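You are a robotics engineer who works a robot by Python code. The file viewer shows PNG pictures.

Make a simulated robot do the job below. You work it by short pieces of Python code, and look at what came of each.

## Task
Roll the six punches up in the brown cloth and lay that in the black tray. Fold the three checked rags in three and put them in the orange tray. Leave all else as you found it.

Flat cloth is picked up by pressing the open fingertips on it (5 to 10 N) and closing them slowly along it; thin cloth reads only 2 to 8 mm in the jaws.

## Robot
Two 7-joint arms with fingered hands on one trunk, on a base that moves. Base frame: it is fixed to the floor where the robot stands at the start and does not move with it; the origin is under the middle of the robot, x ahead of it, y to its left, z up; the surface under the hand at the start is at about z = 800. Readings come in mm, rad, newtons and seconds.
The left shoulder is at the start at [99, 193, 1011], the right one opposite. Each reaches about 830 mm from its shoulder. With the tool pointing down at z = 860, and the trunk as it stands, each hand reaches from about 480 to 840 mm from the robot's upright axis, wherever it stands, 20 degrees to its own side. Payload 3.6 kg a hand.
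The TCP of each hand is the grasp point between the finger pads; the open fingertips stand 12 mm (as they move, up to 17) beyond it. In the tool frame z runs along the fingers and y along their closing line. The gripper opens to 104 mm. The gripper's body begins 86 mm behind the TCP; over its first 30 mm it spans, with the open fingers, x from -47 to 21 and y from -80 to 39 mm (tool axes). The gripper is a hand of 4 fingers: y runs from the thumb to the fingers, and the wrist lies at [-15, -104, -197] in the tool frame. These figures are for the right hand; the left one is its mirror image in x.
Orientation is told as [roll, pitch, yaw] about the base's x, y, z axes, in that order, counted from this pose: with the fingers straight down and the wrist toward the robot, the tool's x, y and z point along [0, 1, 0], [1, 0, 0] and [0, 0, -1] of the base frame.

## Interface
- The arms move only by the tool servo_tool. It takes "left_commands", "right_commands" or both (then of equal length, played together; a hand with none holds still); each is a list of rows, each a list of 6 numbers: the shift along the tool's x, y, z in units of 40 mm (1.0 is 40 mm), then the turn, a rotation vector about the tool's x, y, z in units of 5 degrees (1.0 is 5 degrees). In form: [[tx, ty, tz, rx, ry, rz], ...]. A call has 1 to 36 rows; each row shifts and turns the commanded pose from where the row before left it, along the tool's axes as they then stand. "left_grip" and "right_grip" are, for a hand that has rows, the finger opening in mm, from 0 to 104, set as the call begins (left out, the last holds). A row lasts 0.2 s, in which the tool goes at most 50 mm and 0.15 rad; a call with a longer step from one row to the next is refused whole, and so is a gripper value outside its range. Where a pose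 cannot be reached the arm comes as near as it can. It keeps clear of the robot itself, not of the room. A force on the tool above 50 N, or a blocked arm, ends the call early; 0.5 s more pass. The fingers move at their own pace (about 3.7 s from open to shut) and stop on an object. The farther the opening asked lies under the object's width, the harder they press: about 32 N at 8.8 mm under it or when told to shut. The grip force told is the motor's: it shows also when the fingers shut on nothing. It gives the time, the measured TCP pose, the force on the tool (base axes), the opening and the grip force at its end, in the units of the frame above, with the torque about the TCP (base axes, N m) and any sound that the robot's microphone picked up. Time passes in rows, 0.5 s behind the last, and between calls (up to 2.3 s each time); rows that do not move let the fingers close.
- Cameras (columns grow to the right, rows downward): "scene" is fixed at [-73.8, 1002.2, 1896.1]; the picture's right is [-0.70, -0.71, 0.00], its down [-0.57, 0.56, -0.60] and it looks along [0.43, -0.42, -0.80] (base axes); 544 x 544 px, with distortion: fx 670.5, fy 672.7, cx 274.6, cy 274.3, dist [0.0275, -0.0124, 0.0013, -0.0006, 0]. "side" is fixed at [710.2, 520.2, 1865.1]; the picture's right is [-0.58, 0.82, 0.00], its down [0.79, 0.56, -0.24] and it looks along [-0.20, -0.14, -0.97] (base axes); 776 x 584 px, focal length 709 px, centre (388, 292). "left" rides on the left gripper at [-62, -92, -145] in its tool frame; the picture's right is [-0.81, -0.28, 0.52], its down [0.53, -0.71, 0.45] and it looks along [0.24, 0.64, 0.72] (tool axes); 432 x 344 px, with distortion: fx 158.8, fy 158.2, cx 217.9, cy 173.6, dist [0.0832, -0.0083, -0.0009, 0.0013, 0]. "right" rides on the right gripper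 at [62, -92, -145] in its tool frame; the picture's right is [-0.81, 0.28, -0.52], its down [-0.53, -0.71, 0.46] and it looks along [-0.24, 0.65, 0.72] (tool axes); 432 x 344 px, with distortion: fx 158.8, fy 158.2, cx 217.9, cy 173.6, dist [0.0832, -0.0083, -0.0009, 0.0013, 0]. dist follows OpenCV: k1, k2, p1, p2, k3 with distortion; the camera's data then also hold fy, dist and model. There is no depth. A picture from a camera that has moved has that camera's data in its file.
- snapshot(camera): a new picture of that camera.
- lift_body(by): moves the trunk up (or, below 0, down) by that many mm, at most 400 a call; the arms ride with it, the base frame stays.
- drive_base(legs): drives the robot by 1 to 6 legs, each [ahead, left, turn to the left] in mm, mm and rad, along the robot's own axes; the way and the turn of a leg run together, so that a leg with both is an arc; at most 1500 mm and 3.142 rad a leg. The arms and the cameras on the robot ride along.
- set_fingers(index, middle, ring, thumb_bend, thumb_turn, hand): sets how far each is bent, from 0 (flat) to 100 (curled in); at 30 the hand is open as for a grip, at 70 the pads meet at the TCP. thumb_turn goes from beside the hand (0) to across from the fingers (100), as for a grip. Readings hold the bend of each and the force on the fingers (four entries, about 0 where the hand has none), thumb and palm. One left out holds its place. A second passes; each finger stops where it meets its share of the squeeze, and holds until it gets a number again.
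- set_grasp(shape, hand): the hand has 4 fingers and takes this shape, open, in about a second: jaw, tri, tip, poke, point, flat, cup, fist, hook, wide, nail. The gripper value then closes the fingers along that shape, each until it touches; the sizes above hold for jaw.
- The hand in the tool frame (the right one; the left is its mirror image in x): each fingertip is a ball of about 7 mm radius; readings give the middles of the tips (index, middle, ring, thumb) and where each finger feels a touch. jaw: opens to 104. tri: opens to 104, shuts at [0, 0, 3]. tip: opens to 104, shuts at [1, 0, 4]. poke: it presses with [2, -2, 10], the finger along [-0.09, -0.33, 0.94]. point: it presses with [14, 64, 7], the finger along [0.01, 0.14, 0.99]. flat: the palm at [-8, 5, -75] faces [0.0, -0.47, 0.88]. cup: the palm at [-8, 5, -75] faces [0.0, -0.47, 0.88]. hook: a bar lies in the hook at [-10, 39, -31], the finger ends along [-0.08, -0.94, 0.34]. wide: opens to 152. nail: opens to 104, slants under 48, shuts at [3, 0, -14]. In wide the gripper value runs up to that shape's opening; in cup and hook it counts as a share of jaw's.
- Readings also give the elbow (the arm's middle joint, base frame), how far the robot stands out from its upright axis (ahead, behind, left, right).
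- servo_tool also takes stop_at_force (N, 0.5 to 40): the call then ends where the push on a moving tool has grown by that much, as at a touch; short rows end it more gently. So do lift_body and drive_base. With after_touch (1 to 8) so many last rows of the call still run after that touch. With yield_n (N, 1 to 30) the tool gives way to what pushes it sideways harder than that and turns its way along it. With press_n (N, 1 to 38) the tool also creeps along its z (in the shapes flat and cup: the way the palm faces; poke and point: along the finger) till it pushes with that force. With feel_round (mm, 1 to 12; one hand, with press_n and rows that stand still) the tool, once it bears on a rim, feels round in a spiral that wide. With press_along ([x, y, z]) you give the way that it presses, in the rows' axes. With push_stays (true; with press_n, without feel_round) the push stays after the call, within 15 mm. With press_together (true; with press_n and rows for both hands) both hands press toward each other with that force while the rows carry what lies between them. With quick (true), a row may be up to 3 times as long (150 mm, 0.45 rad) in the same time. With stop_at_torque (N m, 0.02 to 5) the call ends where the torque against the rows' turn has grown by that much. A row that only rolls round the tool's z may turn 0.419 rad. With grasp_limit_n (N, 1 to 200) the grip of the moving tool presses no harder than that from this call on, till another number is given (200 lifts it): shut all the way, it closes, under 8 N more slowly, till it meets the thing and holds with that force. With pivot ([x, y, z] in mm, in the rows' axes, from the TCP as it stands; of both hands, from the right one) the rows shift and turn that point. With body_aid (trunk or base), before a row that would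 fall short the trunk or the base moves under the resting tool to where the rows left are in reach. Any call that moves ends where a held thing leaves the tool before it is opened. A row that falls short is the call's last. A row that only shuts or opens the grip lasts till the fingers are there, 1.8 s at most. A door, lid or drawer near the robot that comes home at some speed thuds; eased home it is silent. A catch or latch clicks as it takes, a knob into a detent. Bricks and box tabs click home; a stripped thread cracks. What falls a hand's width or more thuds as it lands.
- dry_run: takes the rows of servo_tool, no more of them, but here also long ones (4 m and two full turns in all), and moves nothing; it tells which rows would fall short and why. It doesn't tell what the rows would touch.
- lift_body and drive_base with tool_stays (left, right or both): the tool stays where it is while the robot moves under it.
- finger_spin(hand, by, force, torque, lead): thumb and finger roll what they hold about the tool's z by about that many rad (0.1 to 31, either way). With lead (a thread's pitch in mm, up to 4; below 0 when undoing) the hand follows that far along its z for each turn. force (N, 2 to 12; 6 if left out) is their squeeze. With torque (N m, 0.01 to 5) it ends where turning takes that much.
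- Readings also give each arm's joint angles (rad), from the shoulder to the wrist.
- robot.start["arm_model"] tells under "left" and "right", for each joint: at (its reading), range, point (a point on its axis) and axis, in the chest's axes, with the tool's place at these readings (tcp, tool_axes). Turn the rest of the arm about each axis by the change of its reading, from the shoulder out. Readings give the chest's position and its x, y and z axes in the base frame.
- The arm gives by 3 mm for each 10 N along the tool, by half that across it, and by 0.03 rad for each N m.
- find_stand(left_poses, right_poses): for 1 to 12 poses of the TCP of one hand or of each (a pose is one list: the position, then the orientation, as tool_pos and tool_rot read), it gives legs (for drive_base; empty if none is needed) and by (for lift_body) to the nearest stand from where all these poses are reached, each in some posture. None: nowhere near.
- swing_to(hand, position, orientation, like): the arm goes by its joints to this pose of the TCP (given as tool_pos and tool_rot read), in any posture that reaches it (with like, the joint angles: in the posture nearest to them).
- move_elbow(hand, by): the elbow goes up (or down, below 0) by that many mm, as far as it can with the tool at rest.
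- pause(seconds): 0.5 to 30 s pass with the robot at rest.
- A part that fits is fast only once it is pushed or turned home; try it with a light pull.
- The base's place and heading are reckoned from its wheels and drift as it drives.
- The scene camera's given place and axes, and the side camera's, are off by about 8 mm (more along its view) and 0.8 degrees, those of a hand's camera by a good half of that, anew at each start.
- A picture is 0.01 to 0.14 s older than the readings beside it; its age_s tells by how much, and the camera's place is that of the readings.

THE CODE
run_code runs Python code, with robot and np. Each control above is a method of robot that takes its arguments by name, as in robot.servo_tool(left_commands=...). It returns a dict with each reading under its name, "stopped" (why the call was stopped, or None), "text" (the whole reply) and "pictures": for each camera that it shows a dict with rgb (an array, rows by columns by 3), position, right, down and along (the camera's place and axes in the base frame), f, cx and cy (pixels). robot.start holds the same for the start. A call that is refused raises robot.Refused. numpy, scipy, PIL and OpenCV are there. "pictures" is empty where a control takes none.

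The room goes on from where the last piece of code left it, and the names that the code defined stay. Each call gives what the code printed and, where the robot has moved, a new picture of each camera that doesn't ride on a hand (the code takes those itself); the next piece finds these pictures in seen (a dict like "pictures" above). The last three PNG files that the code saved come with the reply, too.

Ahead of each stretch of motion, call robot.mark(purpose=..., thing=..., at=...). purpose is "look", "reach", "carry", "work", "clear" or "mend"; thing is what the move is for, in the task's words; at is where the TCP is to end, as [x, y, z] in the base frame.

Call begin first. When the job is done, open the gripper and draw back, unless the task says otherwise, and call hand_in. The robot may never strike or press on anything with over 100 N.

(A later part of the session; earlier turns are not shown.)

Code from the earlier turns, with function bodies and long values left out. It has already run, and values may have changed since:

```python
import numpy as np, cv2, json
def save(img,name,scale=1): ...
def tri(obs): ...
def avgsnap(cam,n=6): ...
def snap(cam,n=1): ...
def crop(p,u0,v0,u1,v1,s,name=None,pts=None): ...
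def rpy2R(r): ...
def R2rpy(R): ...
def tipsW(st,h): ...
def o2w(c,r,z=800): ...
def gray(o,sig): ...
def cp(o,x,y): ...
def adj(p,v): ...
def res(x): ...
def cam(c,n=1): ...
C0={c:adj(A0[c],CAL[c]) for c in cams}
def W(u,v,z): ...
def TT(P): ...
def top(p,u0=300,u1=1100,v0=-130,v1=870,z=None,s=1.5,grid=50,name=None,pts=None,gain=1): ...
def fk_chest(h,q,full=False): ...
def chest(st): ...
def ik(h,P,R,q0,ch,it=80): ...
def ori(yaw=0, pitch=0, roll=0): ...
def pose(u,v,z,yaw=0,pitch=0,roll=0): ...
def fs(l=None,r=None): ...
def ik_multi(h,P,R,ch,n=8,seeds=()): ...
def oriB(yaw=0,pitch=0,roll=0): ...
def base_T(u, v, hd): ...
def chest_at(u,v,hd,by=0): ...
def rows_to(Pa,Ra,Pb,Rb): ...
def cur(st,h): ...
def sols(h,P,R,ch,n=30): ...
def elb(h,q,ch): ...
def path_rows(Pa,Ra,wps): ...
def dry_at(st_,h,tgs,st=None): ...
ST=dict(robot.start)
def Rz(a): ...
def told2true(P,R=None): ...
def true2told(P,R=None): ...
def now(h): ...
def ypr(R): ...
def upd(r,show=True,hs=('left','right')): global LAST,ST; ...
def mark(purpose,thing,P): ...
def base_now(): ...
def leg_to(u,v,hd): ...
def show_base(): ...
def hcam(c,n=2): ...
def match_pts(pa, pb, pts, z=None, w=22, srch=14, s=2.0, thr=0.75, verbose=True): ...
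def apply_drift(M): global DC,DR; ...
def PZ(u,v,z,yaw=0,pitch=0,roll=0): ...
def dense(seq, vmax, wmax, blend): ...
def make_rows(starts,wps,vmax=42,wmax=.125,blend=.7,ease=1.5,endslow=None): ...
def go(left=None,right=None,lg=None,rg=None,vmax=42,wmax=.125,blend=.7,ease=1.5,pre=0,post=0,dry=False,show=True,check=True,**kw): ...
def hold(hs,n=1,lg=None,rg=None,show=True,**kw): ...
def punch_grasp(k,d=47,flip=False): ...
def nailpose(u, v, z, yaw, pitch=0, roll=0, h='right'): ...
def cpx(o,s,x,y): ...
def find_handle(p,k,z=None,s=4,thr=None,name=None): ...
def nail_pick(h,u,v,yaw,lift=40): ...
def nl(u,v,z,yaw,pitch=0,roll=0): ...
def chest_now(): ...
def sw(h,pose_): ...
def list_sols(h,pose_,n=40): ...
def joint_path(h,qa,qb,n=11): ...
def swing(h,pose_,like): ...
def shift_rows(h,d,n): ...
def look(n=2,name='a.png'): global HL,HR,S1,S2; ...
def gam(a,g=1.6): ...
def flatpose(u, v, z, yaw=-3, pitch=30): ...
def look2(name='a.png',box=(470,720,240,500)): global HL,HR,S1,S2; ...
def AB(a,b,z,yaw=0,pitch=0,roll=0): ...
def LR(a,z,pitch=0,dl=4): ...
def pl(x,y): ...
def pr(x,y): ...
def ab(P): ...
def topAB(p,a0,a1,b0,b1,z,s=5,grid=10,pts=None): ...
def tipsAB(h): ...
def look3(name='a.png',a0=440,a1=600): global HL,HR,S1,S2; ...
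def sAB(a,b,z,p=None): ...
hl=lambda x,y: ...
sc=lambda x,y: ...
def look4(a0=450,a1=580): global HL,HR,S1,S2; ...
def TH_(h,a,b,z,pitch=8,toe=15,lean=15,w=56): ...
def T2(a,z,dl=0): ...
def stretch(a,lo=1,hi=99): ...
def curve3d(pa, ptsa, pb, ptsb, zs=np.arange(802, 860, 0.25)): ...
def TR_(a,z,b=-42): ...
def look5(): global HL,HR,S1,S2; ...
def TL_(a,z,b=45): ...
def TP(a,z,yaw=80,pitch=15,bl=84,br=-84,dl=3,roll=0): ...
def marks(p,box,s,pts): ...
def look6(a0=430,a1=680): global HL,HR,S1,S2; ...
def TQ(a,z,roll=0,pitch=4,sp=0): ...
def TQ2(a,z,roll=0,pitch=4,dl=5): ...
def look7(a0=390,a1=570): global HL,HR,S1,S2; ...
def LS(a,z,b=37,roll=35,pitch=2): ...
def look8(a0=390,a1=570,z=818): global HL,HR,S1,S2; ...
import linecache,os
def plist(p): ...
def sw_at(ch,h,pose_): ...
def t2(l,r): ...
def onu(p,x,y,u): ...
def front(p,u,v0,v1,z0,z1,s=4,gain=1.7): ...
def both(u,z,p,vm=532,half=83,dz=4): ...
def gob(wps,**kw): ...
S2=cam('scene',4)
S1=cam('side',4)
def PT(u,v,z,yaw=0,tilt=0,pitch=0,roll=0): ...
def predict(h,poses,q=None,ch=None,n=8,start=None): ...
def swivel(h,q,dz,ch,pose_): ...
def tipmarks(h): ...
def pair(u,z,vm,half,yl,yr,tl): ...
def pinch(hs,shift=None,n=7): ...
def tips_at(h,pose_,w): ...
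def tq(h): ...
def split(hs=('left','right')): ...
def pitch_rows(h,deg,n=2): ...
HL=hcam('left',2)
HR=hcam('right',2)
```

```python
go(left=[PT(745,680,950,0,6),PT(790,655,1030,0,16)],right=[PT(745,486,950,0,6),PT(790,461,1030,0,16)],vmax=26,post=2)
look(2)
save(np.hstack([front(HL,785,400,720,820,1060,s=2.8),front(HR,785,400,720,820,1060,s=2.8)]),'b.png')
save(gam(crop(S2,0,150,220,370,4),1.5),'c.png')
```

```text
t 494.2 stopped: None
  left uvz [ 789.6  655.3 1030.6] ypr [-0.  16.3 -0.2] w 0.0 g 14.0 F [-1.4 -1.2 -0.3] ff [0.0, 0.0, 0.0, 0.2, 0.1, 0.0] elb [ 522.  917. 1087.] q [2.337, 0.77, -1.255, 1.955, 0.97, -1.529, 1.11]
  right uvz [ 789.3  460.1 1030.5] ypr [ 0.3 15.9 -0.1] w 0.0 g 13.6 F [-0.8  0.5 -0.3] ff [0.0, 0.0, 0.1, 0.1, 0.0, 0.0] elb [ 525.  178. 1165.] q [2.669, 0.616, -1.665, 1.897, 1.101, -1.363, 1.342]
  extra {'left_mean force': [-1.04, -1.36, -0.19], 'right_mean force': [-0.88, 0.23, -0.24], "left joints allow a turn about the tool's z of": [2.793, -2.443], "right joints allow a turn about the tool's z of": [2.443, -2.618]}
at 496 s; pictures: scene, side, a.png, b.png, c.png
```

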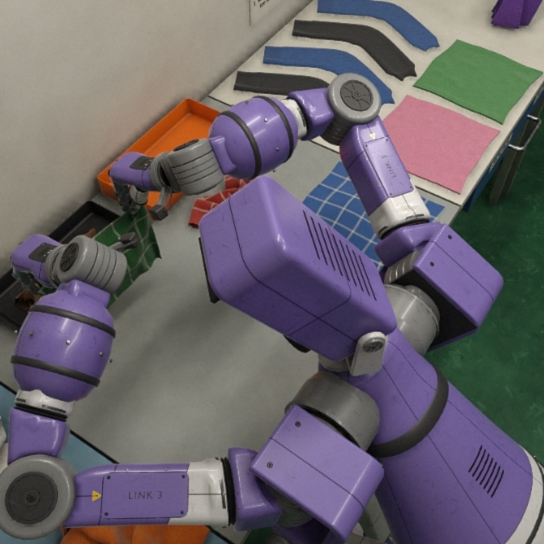

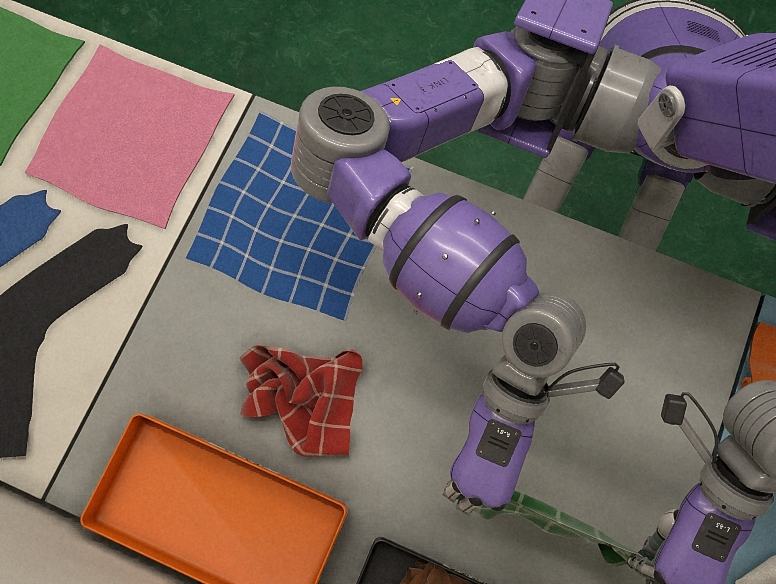

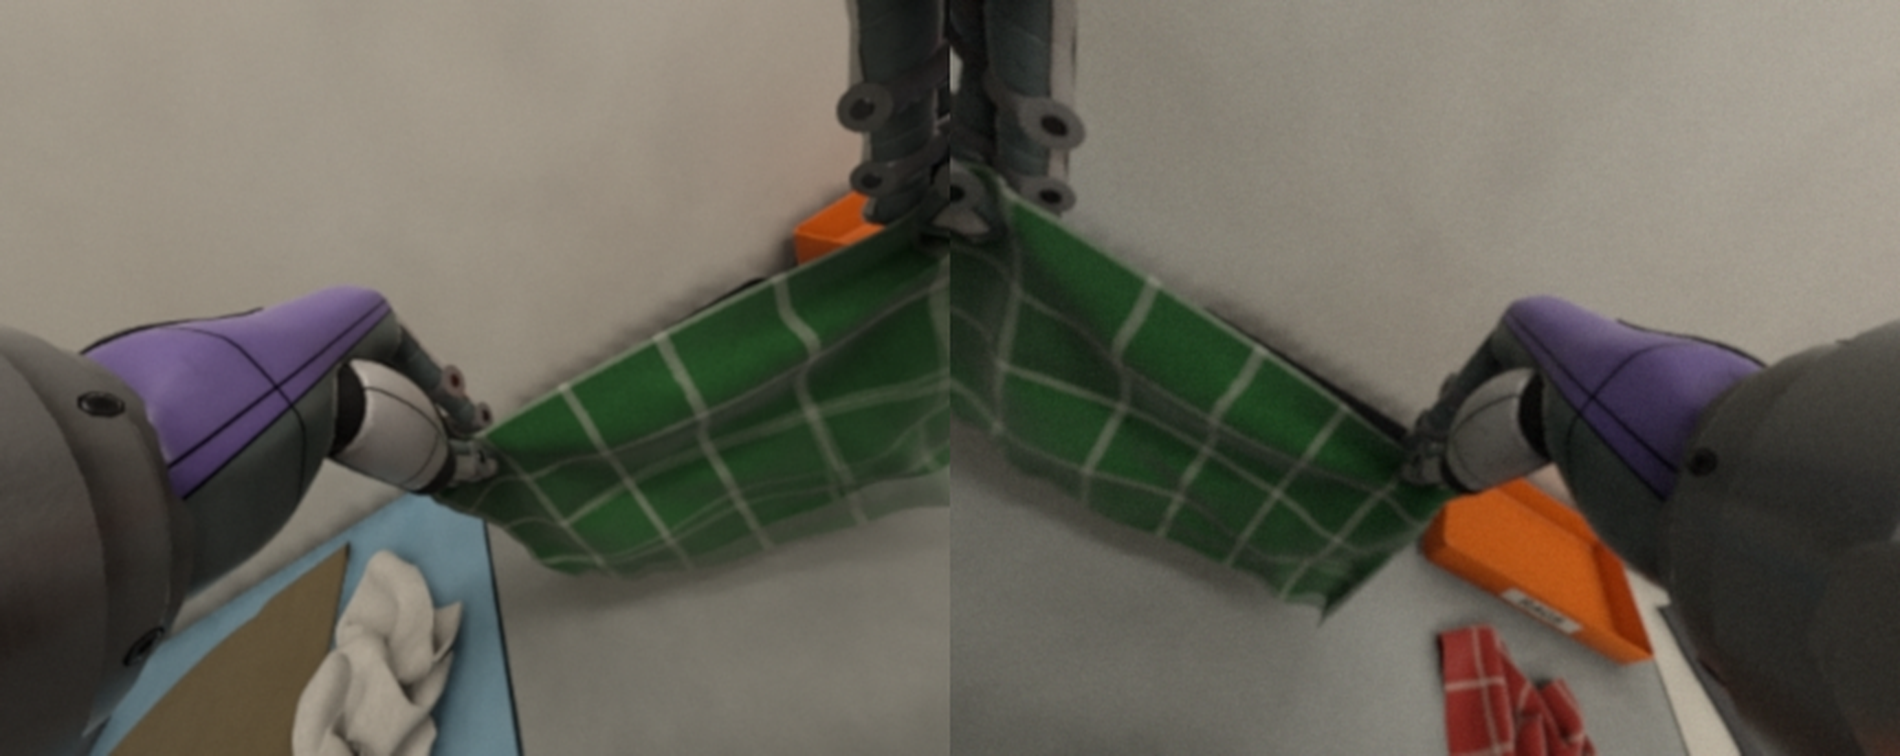

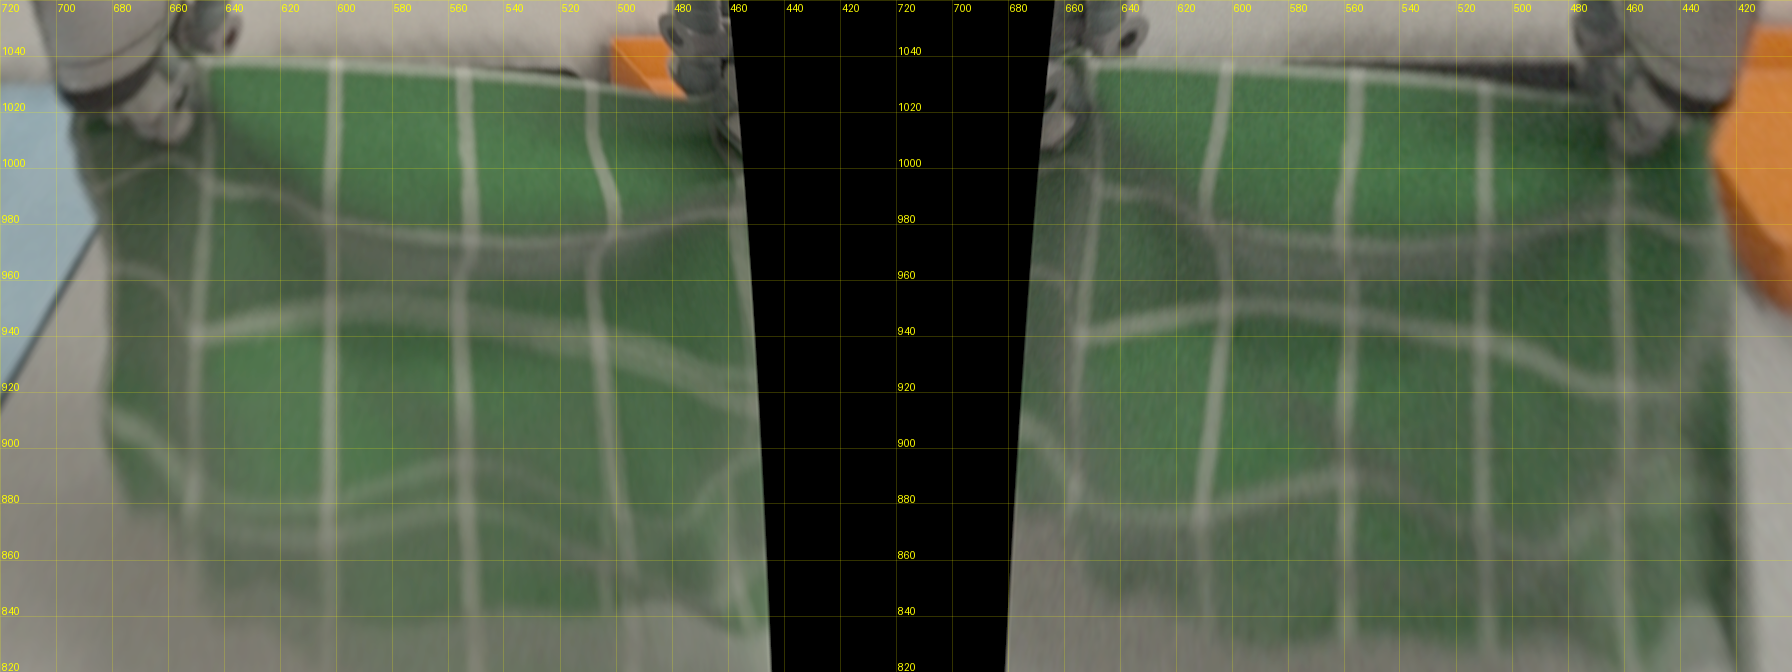

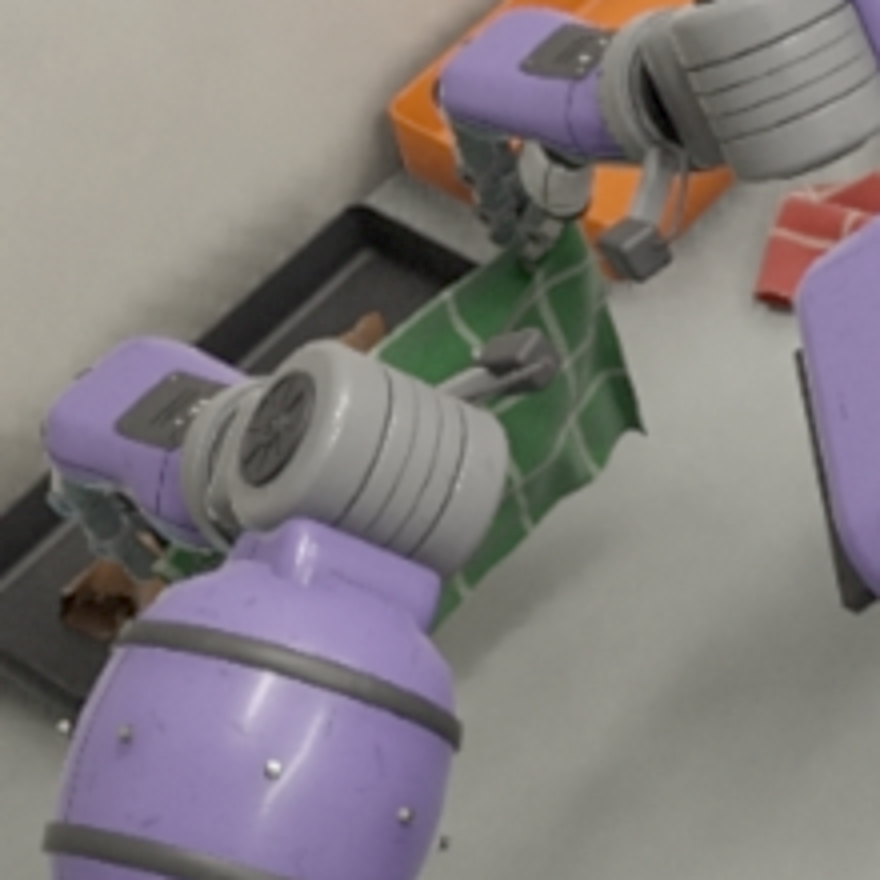

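```python
import re
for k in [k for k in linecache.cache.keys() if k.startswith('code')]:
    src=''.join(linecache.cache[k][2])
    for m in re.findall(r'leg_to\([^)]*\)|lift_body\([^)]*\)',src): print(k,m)
print(ST['stands out'],robot.start['stands out'])
S1=cam('side',3)
save(np.hstack([top(S1,840,1060,-30,360,z=850,s=2.4,grid=20),top(S1,840,1060,-30,360,z=803,s=2.4,grid=20)]),'a.png')
save(np.hstack([gam(C0['scene']['rgb'],1.4),gam(C0['side']['rgb'][:544],1.4)]),'b.png',1.4)
```

```text
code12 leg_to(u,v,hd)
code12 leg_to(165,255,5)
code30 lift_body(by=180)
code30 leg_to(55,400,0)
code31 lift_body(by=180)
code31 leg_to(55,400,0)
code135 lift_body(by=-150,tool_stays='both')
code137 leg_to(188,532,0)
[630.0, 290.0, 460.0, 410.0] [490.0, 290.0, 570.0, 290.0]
at 496 s; pictures: a.png, b.png
```

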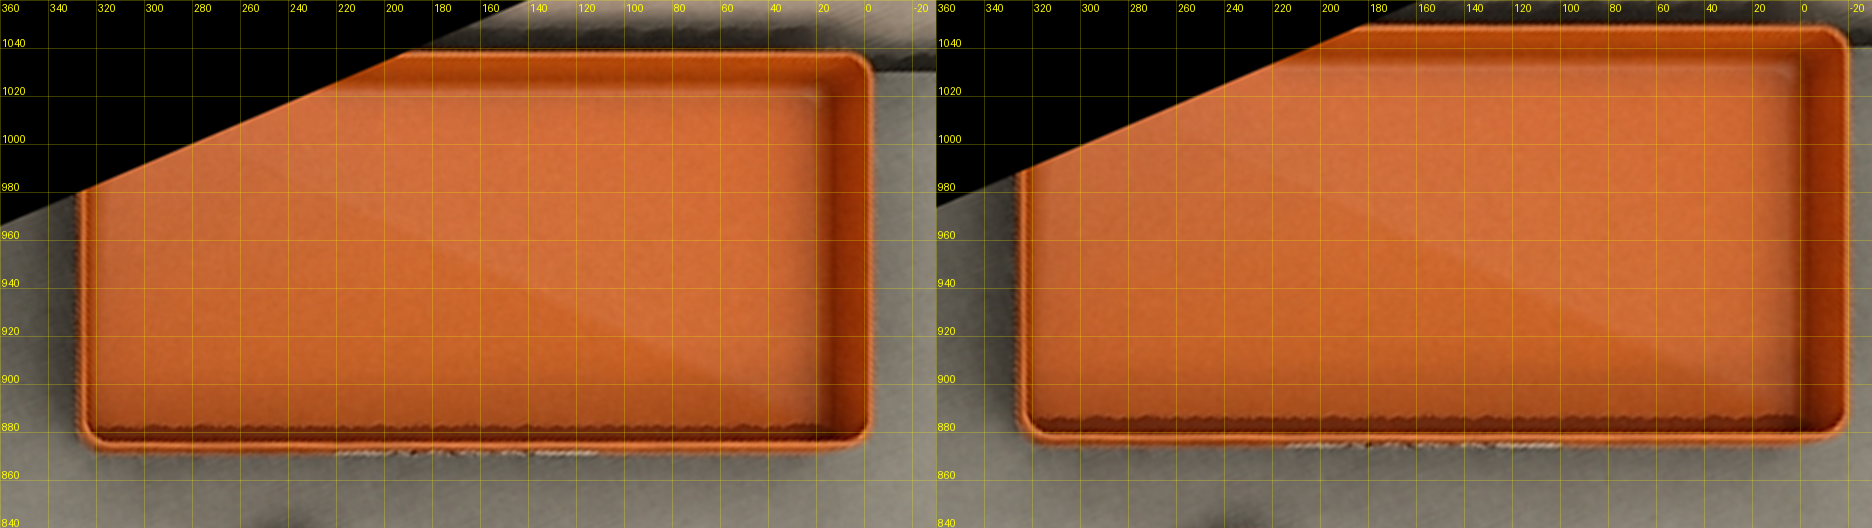

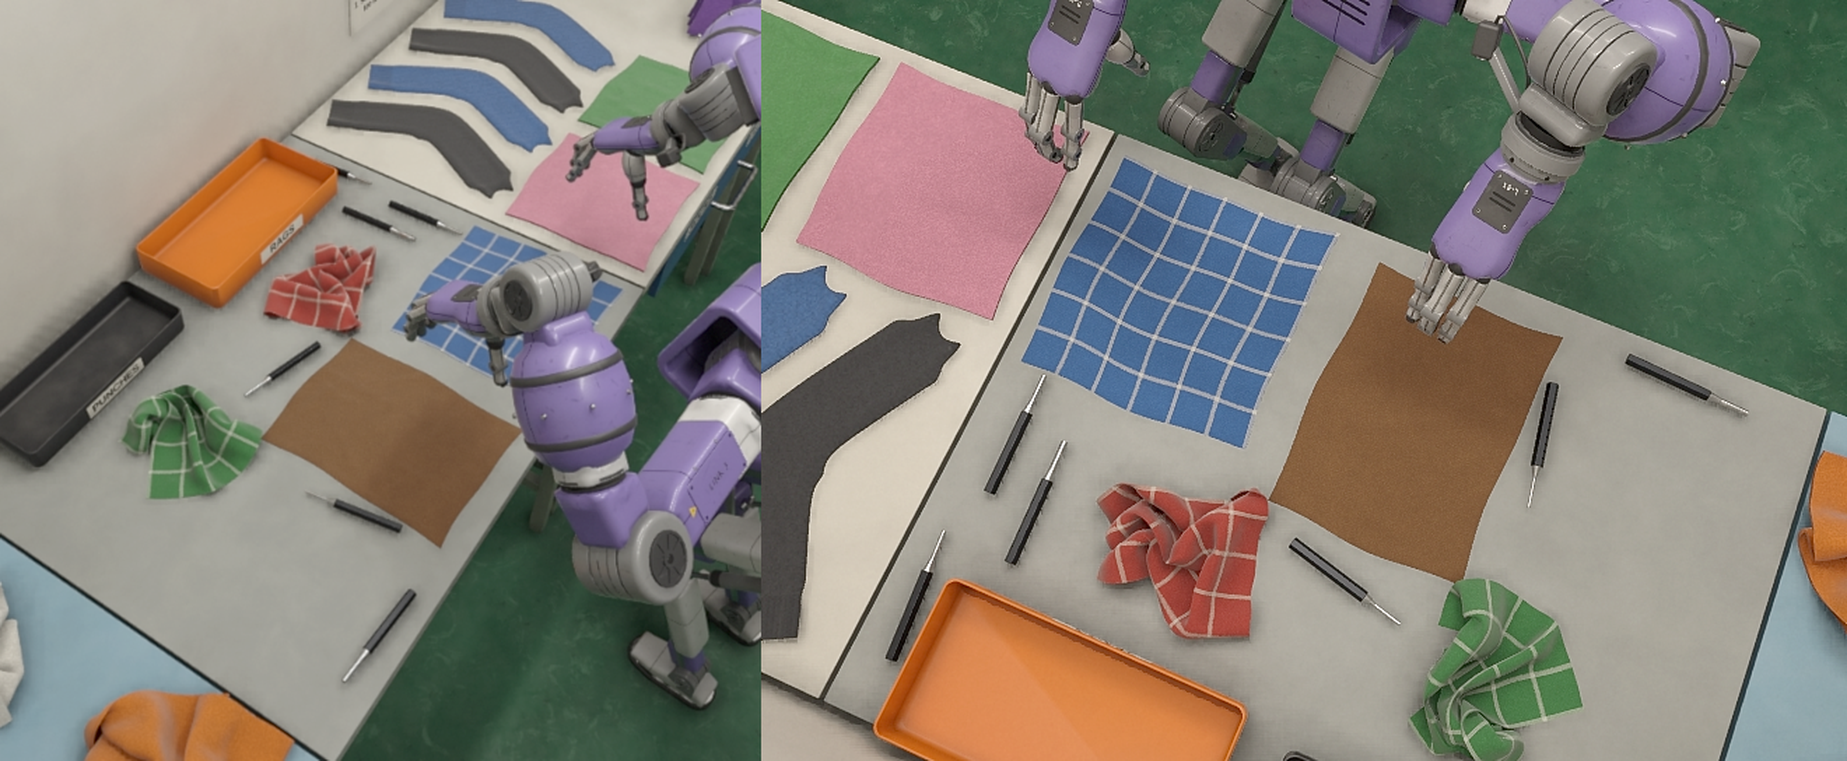

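```python
mark('carry','the green checked rag, to the orange tray',W(982,258,825))
r=upd(robot.drive_base(legs=[leg_to(190,172,0)]))
show_base()
look(2)
save(np.hstack([top(HL,640,1060,-60,380,z=803,s=2,grid=20,gain=1.3),top(HR,640,1060,-60,380,z=803,s=2,grid=20,gain=1.3)]),'b.png')
```

```text
t 499.9 stopped: None
  left uvz [ 793.3  308.4 1029.9] ypr [-0.  16.3 -0.2] w 0.0 g 14.0 F [-1.2 -1.1 -0.4] ff [0.0, 0.1, 0.0, 0.0, 0.0, 0.1] elb [ 525.  569. 1087.] q [2.335, 0.771, -1.257, 1.957, 0.97, -1.529, 1.11]
  right uvz [ 793.1  113.  1030.1] ypr [ 0.3 15.9 -0.1] w 0.0 g 14.1 F [-0.6  0.4 -0.5] ff [0.0, 0.0, 0.1, 0.0, 0.1, 0.1] elb [ 529. -170. 1165.] q [2.667, 0.616, -1.667, 1.897, 1.101, -1.361, 1.344]
base [193.  181.1   0. ] 0.34 chest [ 269.9  180.2 1055.3] pitch 35.7 [-272.0, 265.0]
at 500 s; pictures: scene, side, a.png, b.png
```

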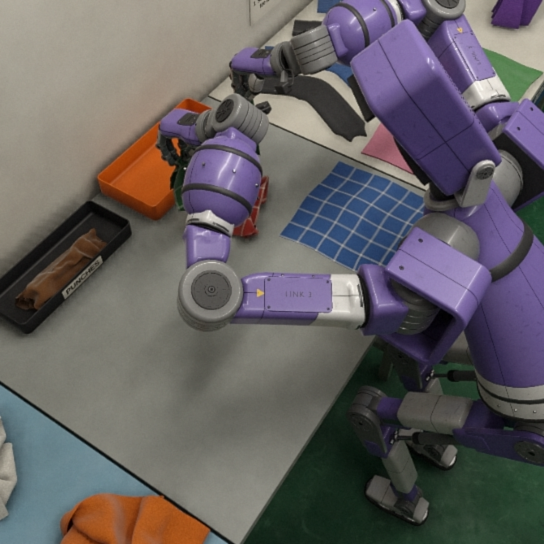

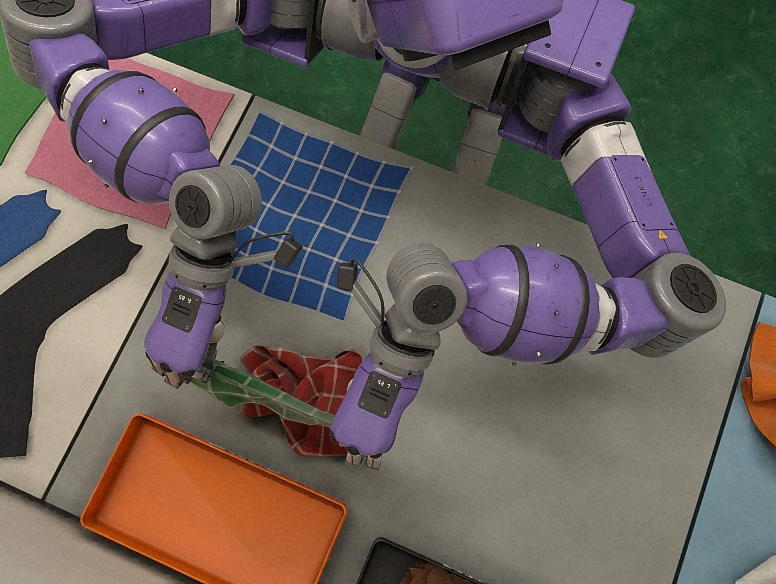

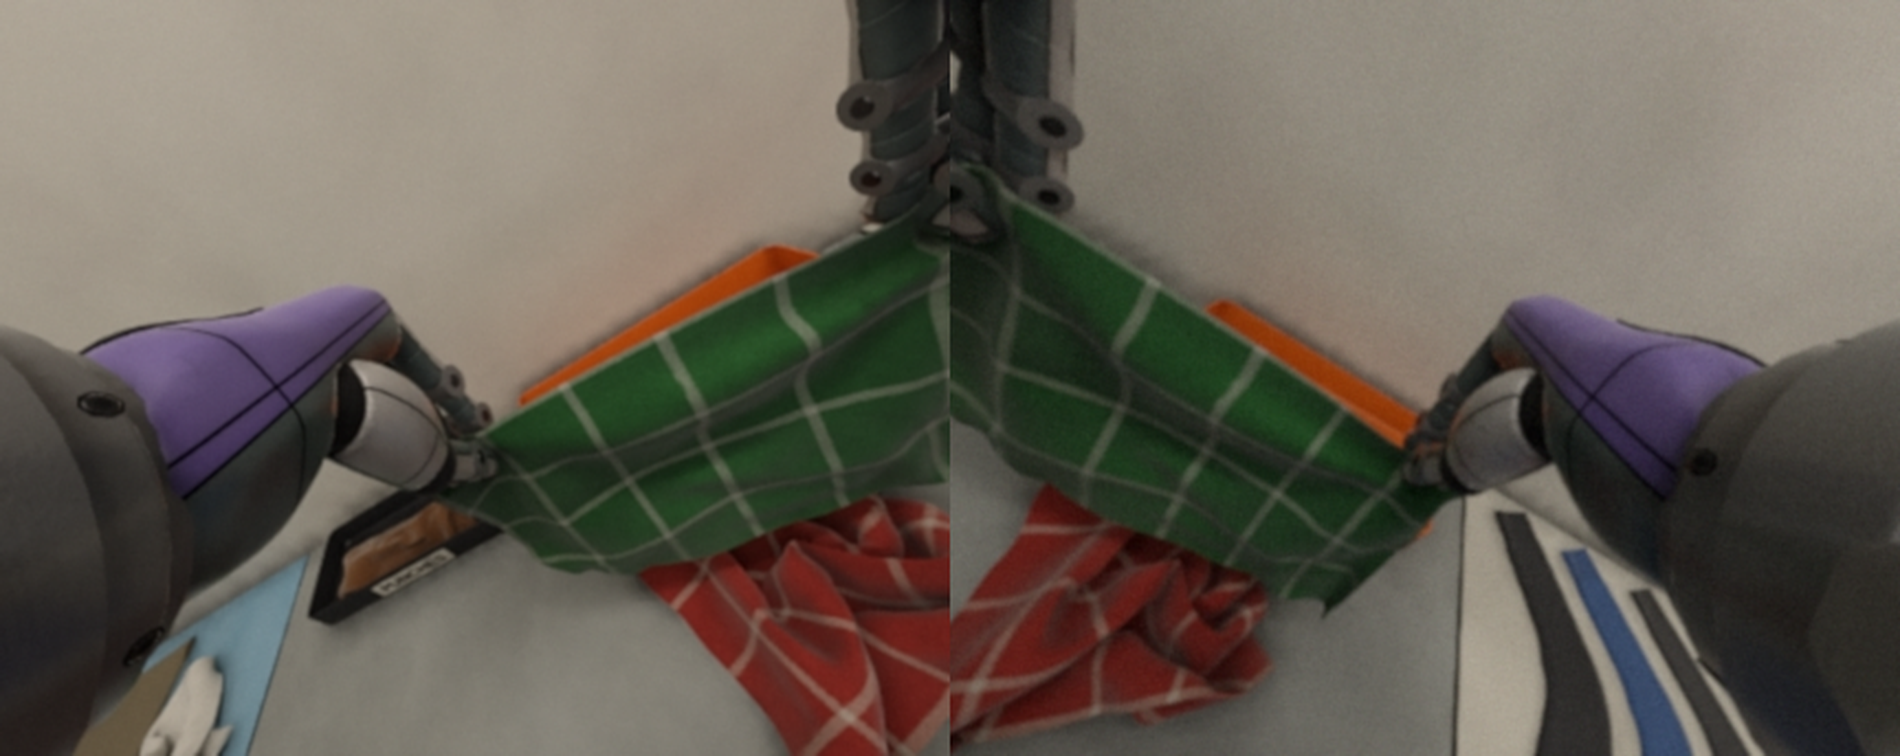

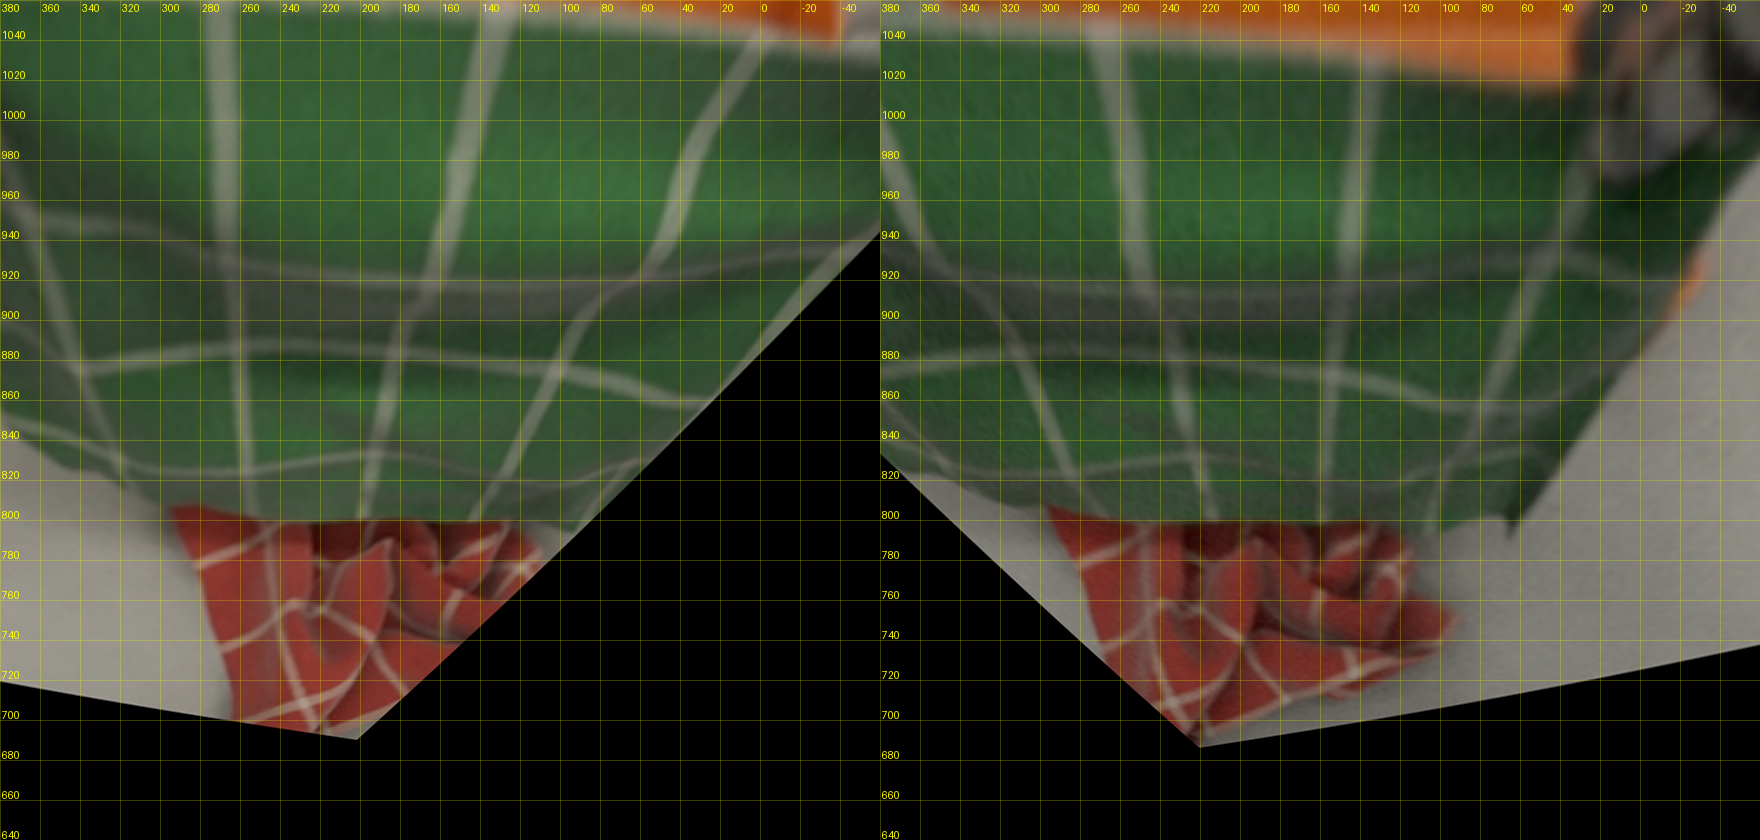

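```python
def hp(u,z,tl,vm=161,half=97,dz=9): return PT(u,vm+half,z,0,tl),PT(u,vm-half,z+dz,0,tl)
gob([hp(850,1050,20,185),hp(975,1045,24),hp(988,1005,24)],vmax=24,ease=2.5,post=3)
look(2)
save(np.hstack([top(HL,800,1060,-40,380,z=803,s=2.2,grid=20,gain=1.2),top(HR,800,1060,-40,380,z=803,s=2.2,grid=20,gain=1.2)]),'b.png')
```

```text
t 503.7 stopped: None
  left uvz [ 988.1  257.1 1005. ] ypr [-0.2 23.7  0.3] w 0.0 g 14.0 F [-1.4 -0.3 -0.3] ff [0.0, 0.0, 0.0, 0.0, 0.0, 0.1] elb [ 590.  442. 1073.] q [2.272, 0.318, -1.351, 1.073, 0.759, -1.056, 0.866]
  right uvz [ 987.5   63.4 1014.1] ypr [-0.  24.1  0. ] w 0.0 g 13.6 F [-0.9 -0.4 -0.6] ff [0.0, 0.0, 0.1, 0.0, 0.0, 0.0] elb [ 574. -113. 1117.] q [2.456, 0.415, -1.684, 1.115, 0.991, -0.901, 0.948]
  extra {'left_mean force': [-1.37, -0.69, -0.4], 'right_mean force': [-0.8, -0.62, -0.44], "left joints allow a turn about the tool's z of": [1.047, -0.873], "right joints allow a turn about the tool's z of": [1.047, -1.047]}
at 504 s; pictures: scene, side, a.png, b.png
```

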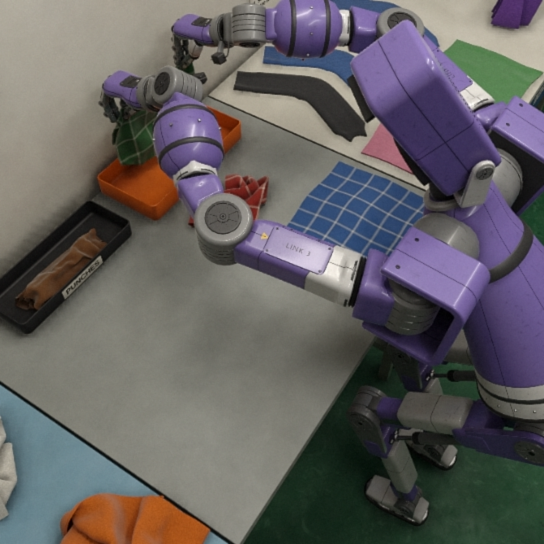

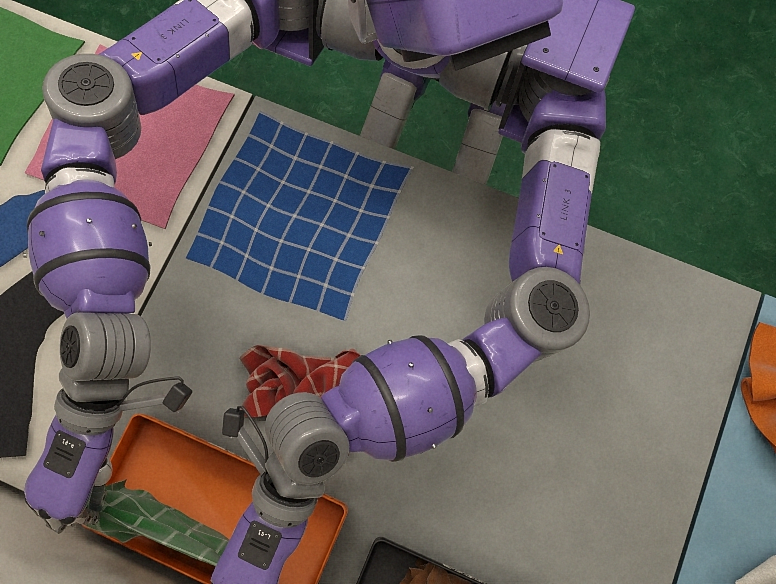

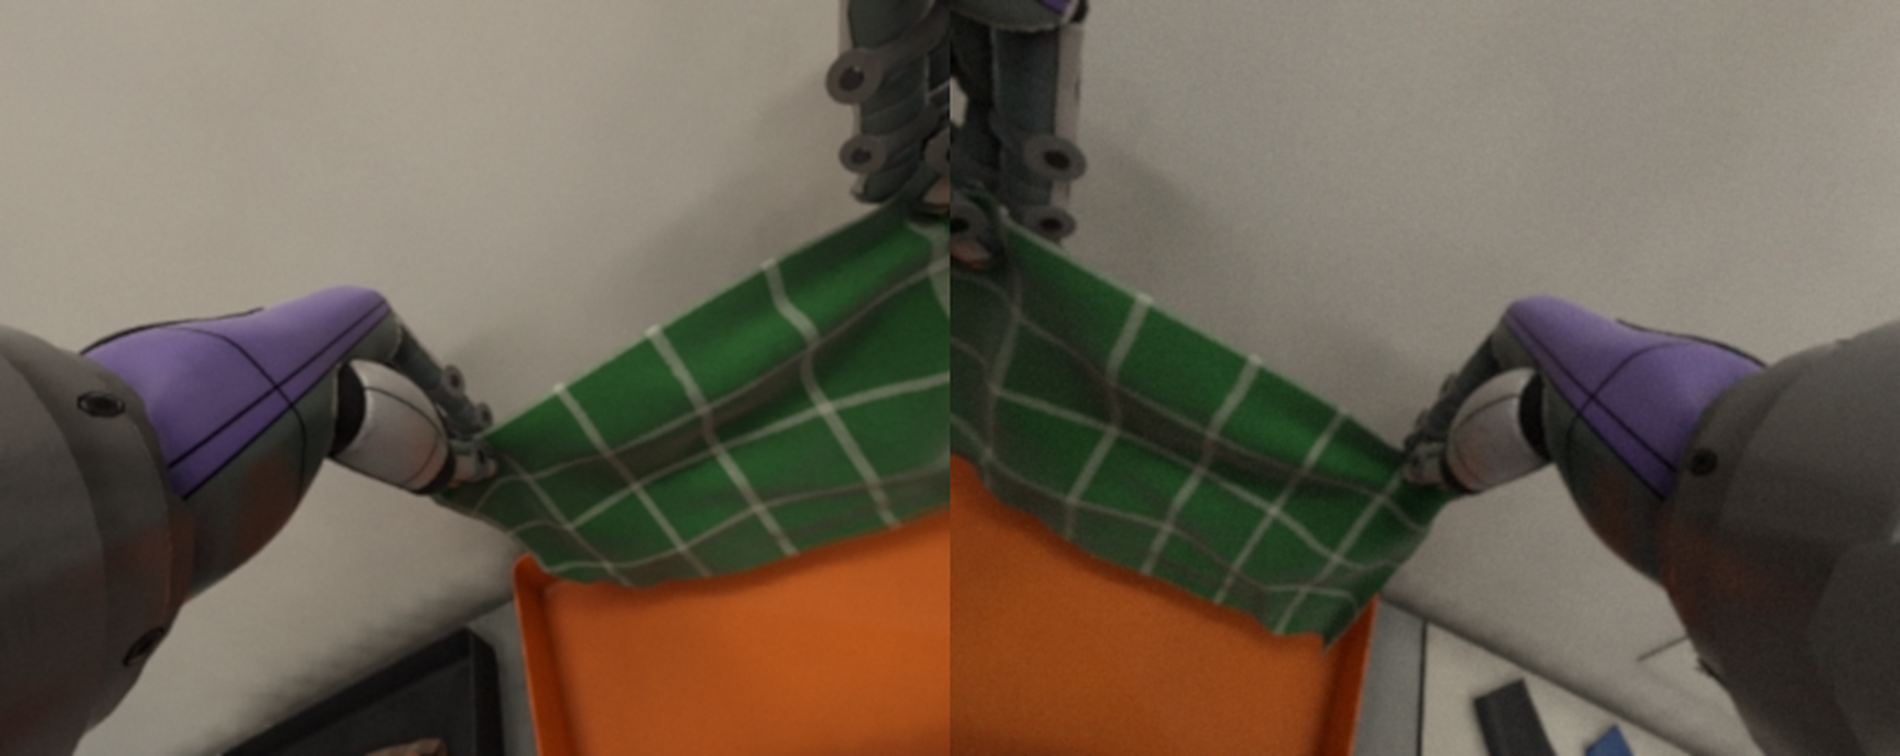

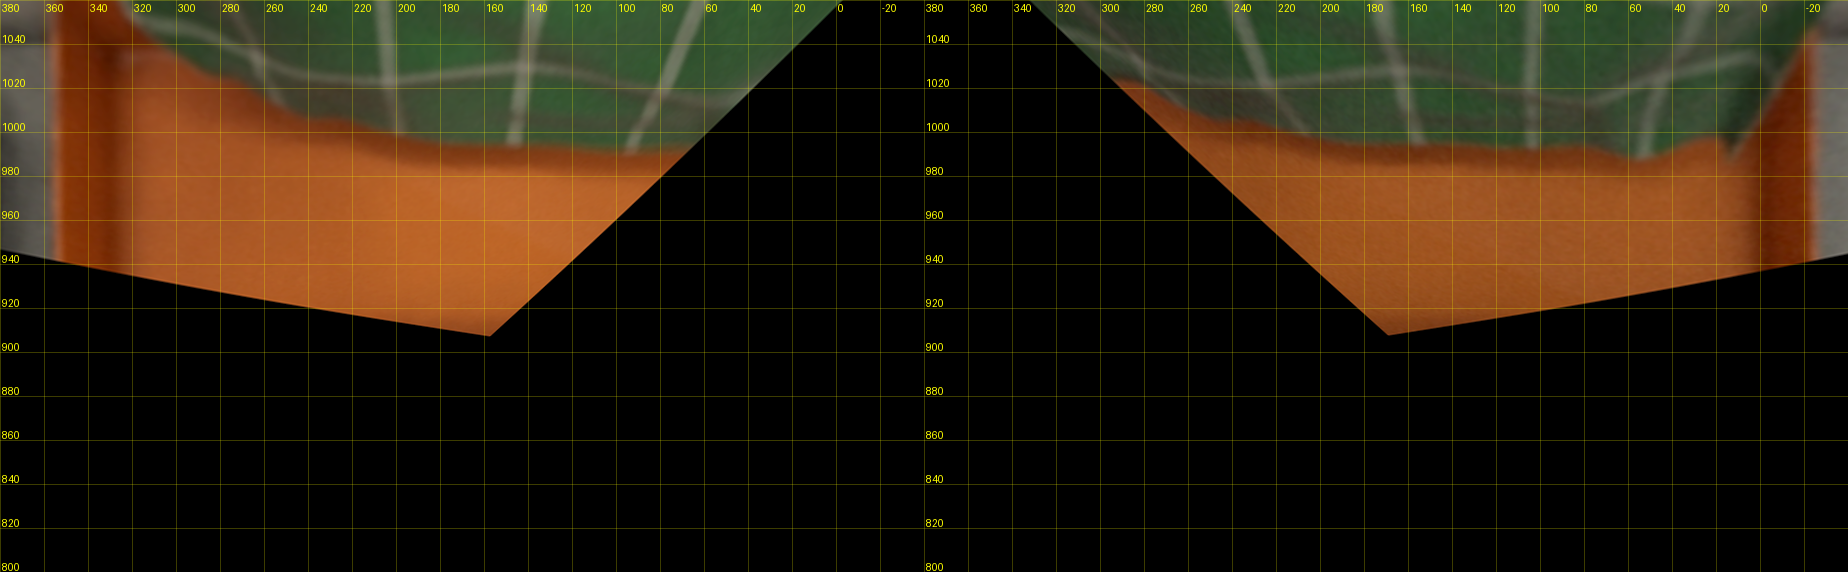

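```python
print('edge',t2((708,575),(1070,540)),t2((795,553),(1147,573)),t2((895,523),(1218,603)),t2((632,585),(983,480)))
print('line5',t2((680,547),(1080,497)),t2((765,510),(1168,528)),t2((878,500),(1238,572)))
print('line4',t2((633,487),(1113,430)),t2((716,448),(1200,465)),t2((825,405),(1272,492)))
print('apex',t2((560,386),(1143,297)),t2((655,328),(1256,358)),t2((770,262),(1343,412)))
save(np.hstack([gam(crop(S1,70,430,270,584,5),1.3),cv2.resize(gam(crop(S2,85,60,215,190,6),1.3),(770,770))]),'b.png')
```

```text
edge (array([984., 197., 832.]), array([0.1, 0.1])) (array([976., 151., 839.]), array([0.6, 0.6])) (array([973., 105., 841.]), array([0.5, 0.5])) (array([974., 237., 872.]), array([1.4, 1.4]))
line5 (array([982., 201., 873.]), array([1., 1.])) (array([976., 153., 885.]), array([1., 1.])) (array([980., 106., 859.]), array([3.8, 3.8]))
line4 (array([991., 203., 921.]), array([0.2, 0.2])) (array([984., 157., 931.]), array([0.7, 0.7])) (array([970., 118., 950.]), array([3.3, 3.3]))
apex (array([ 974.,  202., 1017.]), array([0.2, 0.2])) (array([ 978.,  158., 1015.]), array([0.1, 0.1])) (array([ 981.,  112., 1012.]), array([0.4, 0.4]))
at 504 s; pictures: b.png
```

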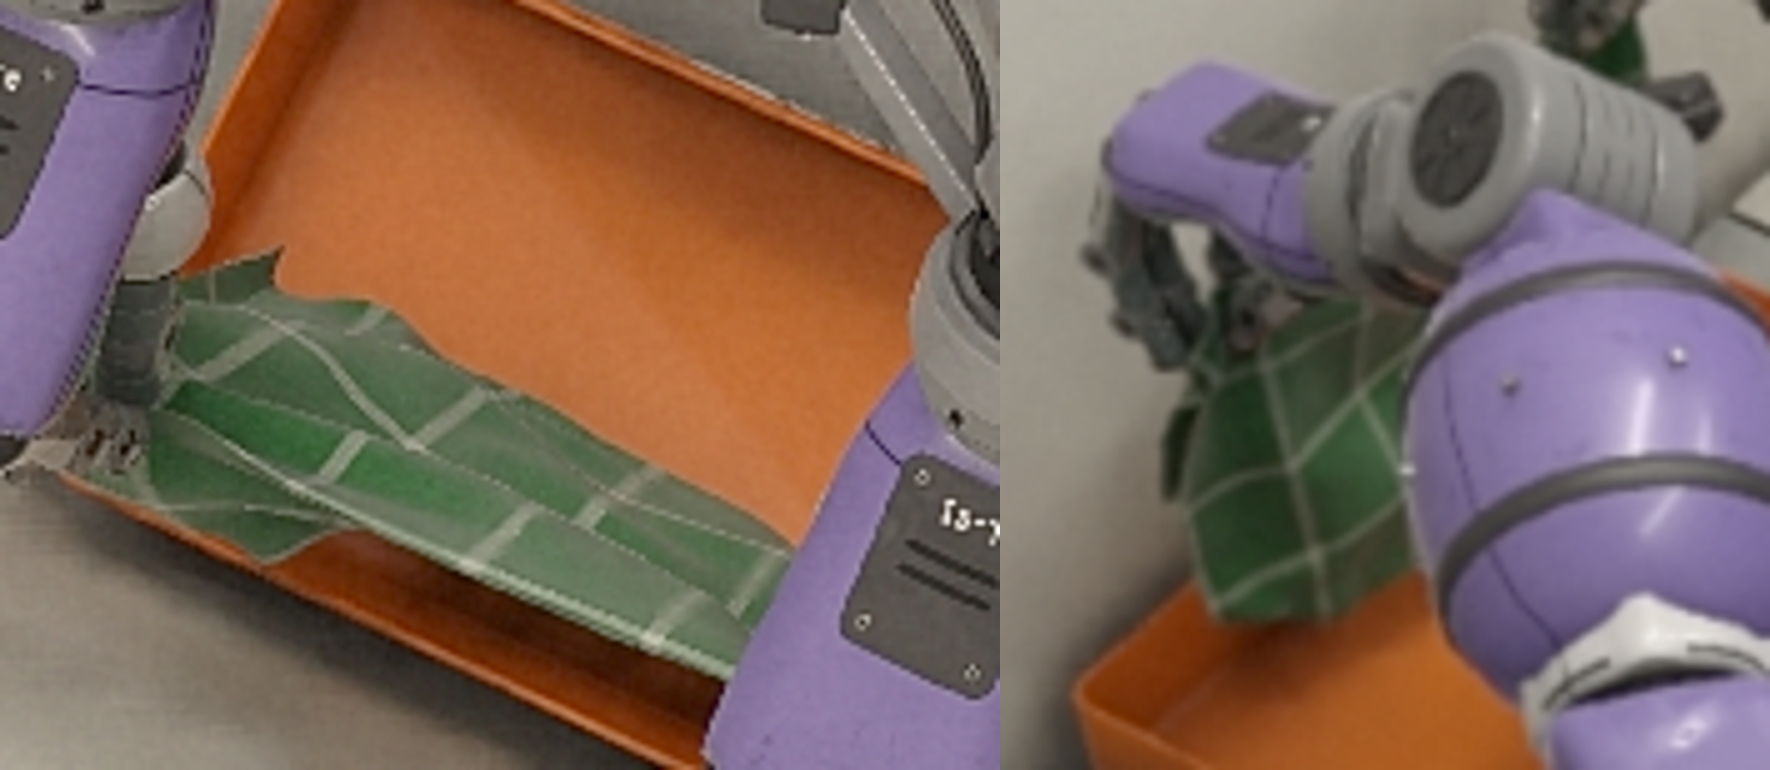

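```python
mark('work','the green checked rag, folding it in three into the orange tray',W(992,265,822))
VM=168
gob([hp(1003,984,24,VM),hp(998,966,24,VM),hp(972,954,22,VM),hp(935,928,18,VM),hp(904,890,14,VM)],vmax=14,ease=2,blend=.6,post=2)
look(2)
save(np.hstack([gam(crop(S1,70,400,370,584,4),1.3),cv2.resize(gam(crop(S2,85,90,245,230,6),1.3),(736*160//140,736))]),'b.png')
```

```text
t 507.6 stopped: None
  left uvz [904.2 264.6 888.9] ypr [-0.  14.4 -0.2] w 0.0 g 13.8 F [-1.1 -0.6 -0.1] ff [0.0, 0.0, 0.0, 0.0, 0.0, 0.0] elb [ 570.  501. 1022.] q [2.098, 0.52, -1.396, 1.513, 0.712, -1.204, 1.082]
  right uvz [903.8  70.6 899. ] ypr [-0.2 13.7  0.1] w 0.0 g 13.7 F [-0.5 -0.5 -0.3] ff [0.0, 0.0, 0.0, 0.0, 0.1, 0.0] elb [ 561. -158. 1086.] q [2.365, 0.569, -1.758, 1.522, 0.911, -1.031, 1.204]
  extra {'left_mean force': [-1.24, -0.59, -0.15], 'right_mean force': [-0.53, -0.52, -0.35], "left joints allow a turn about the tool's z of": [1.571, -1.571], "right joints allow a turn about the tool's z of": [1.571, -1.571]}
at 508 s; pictures: scene, side, a.png
```

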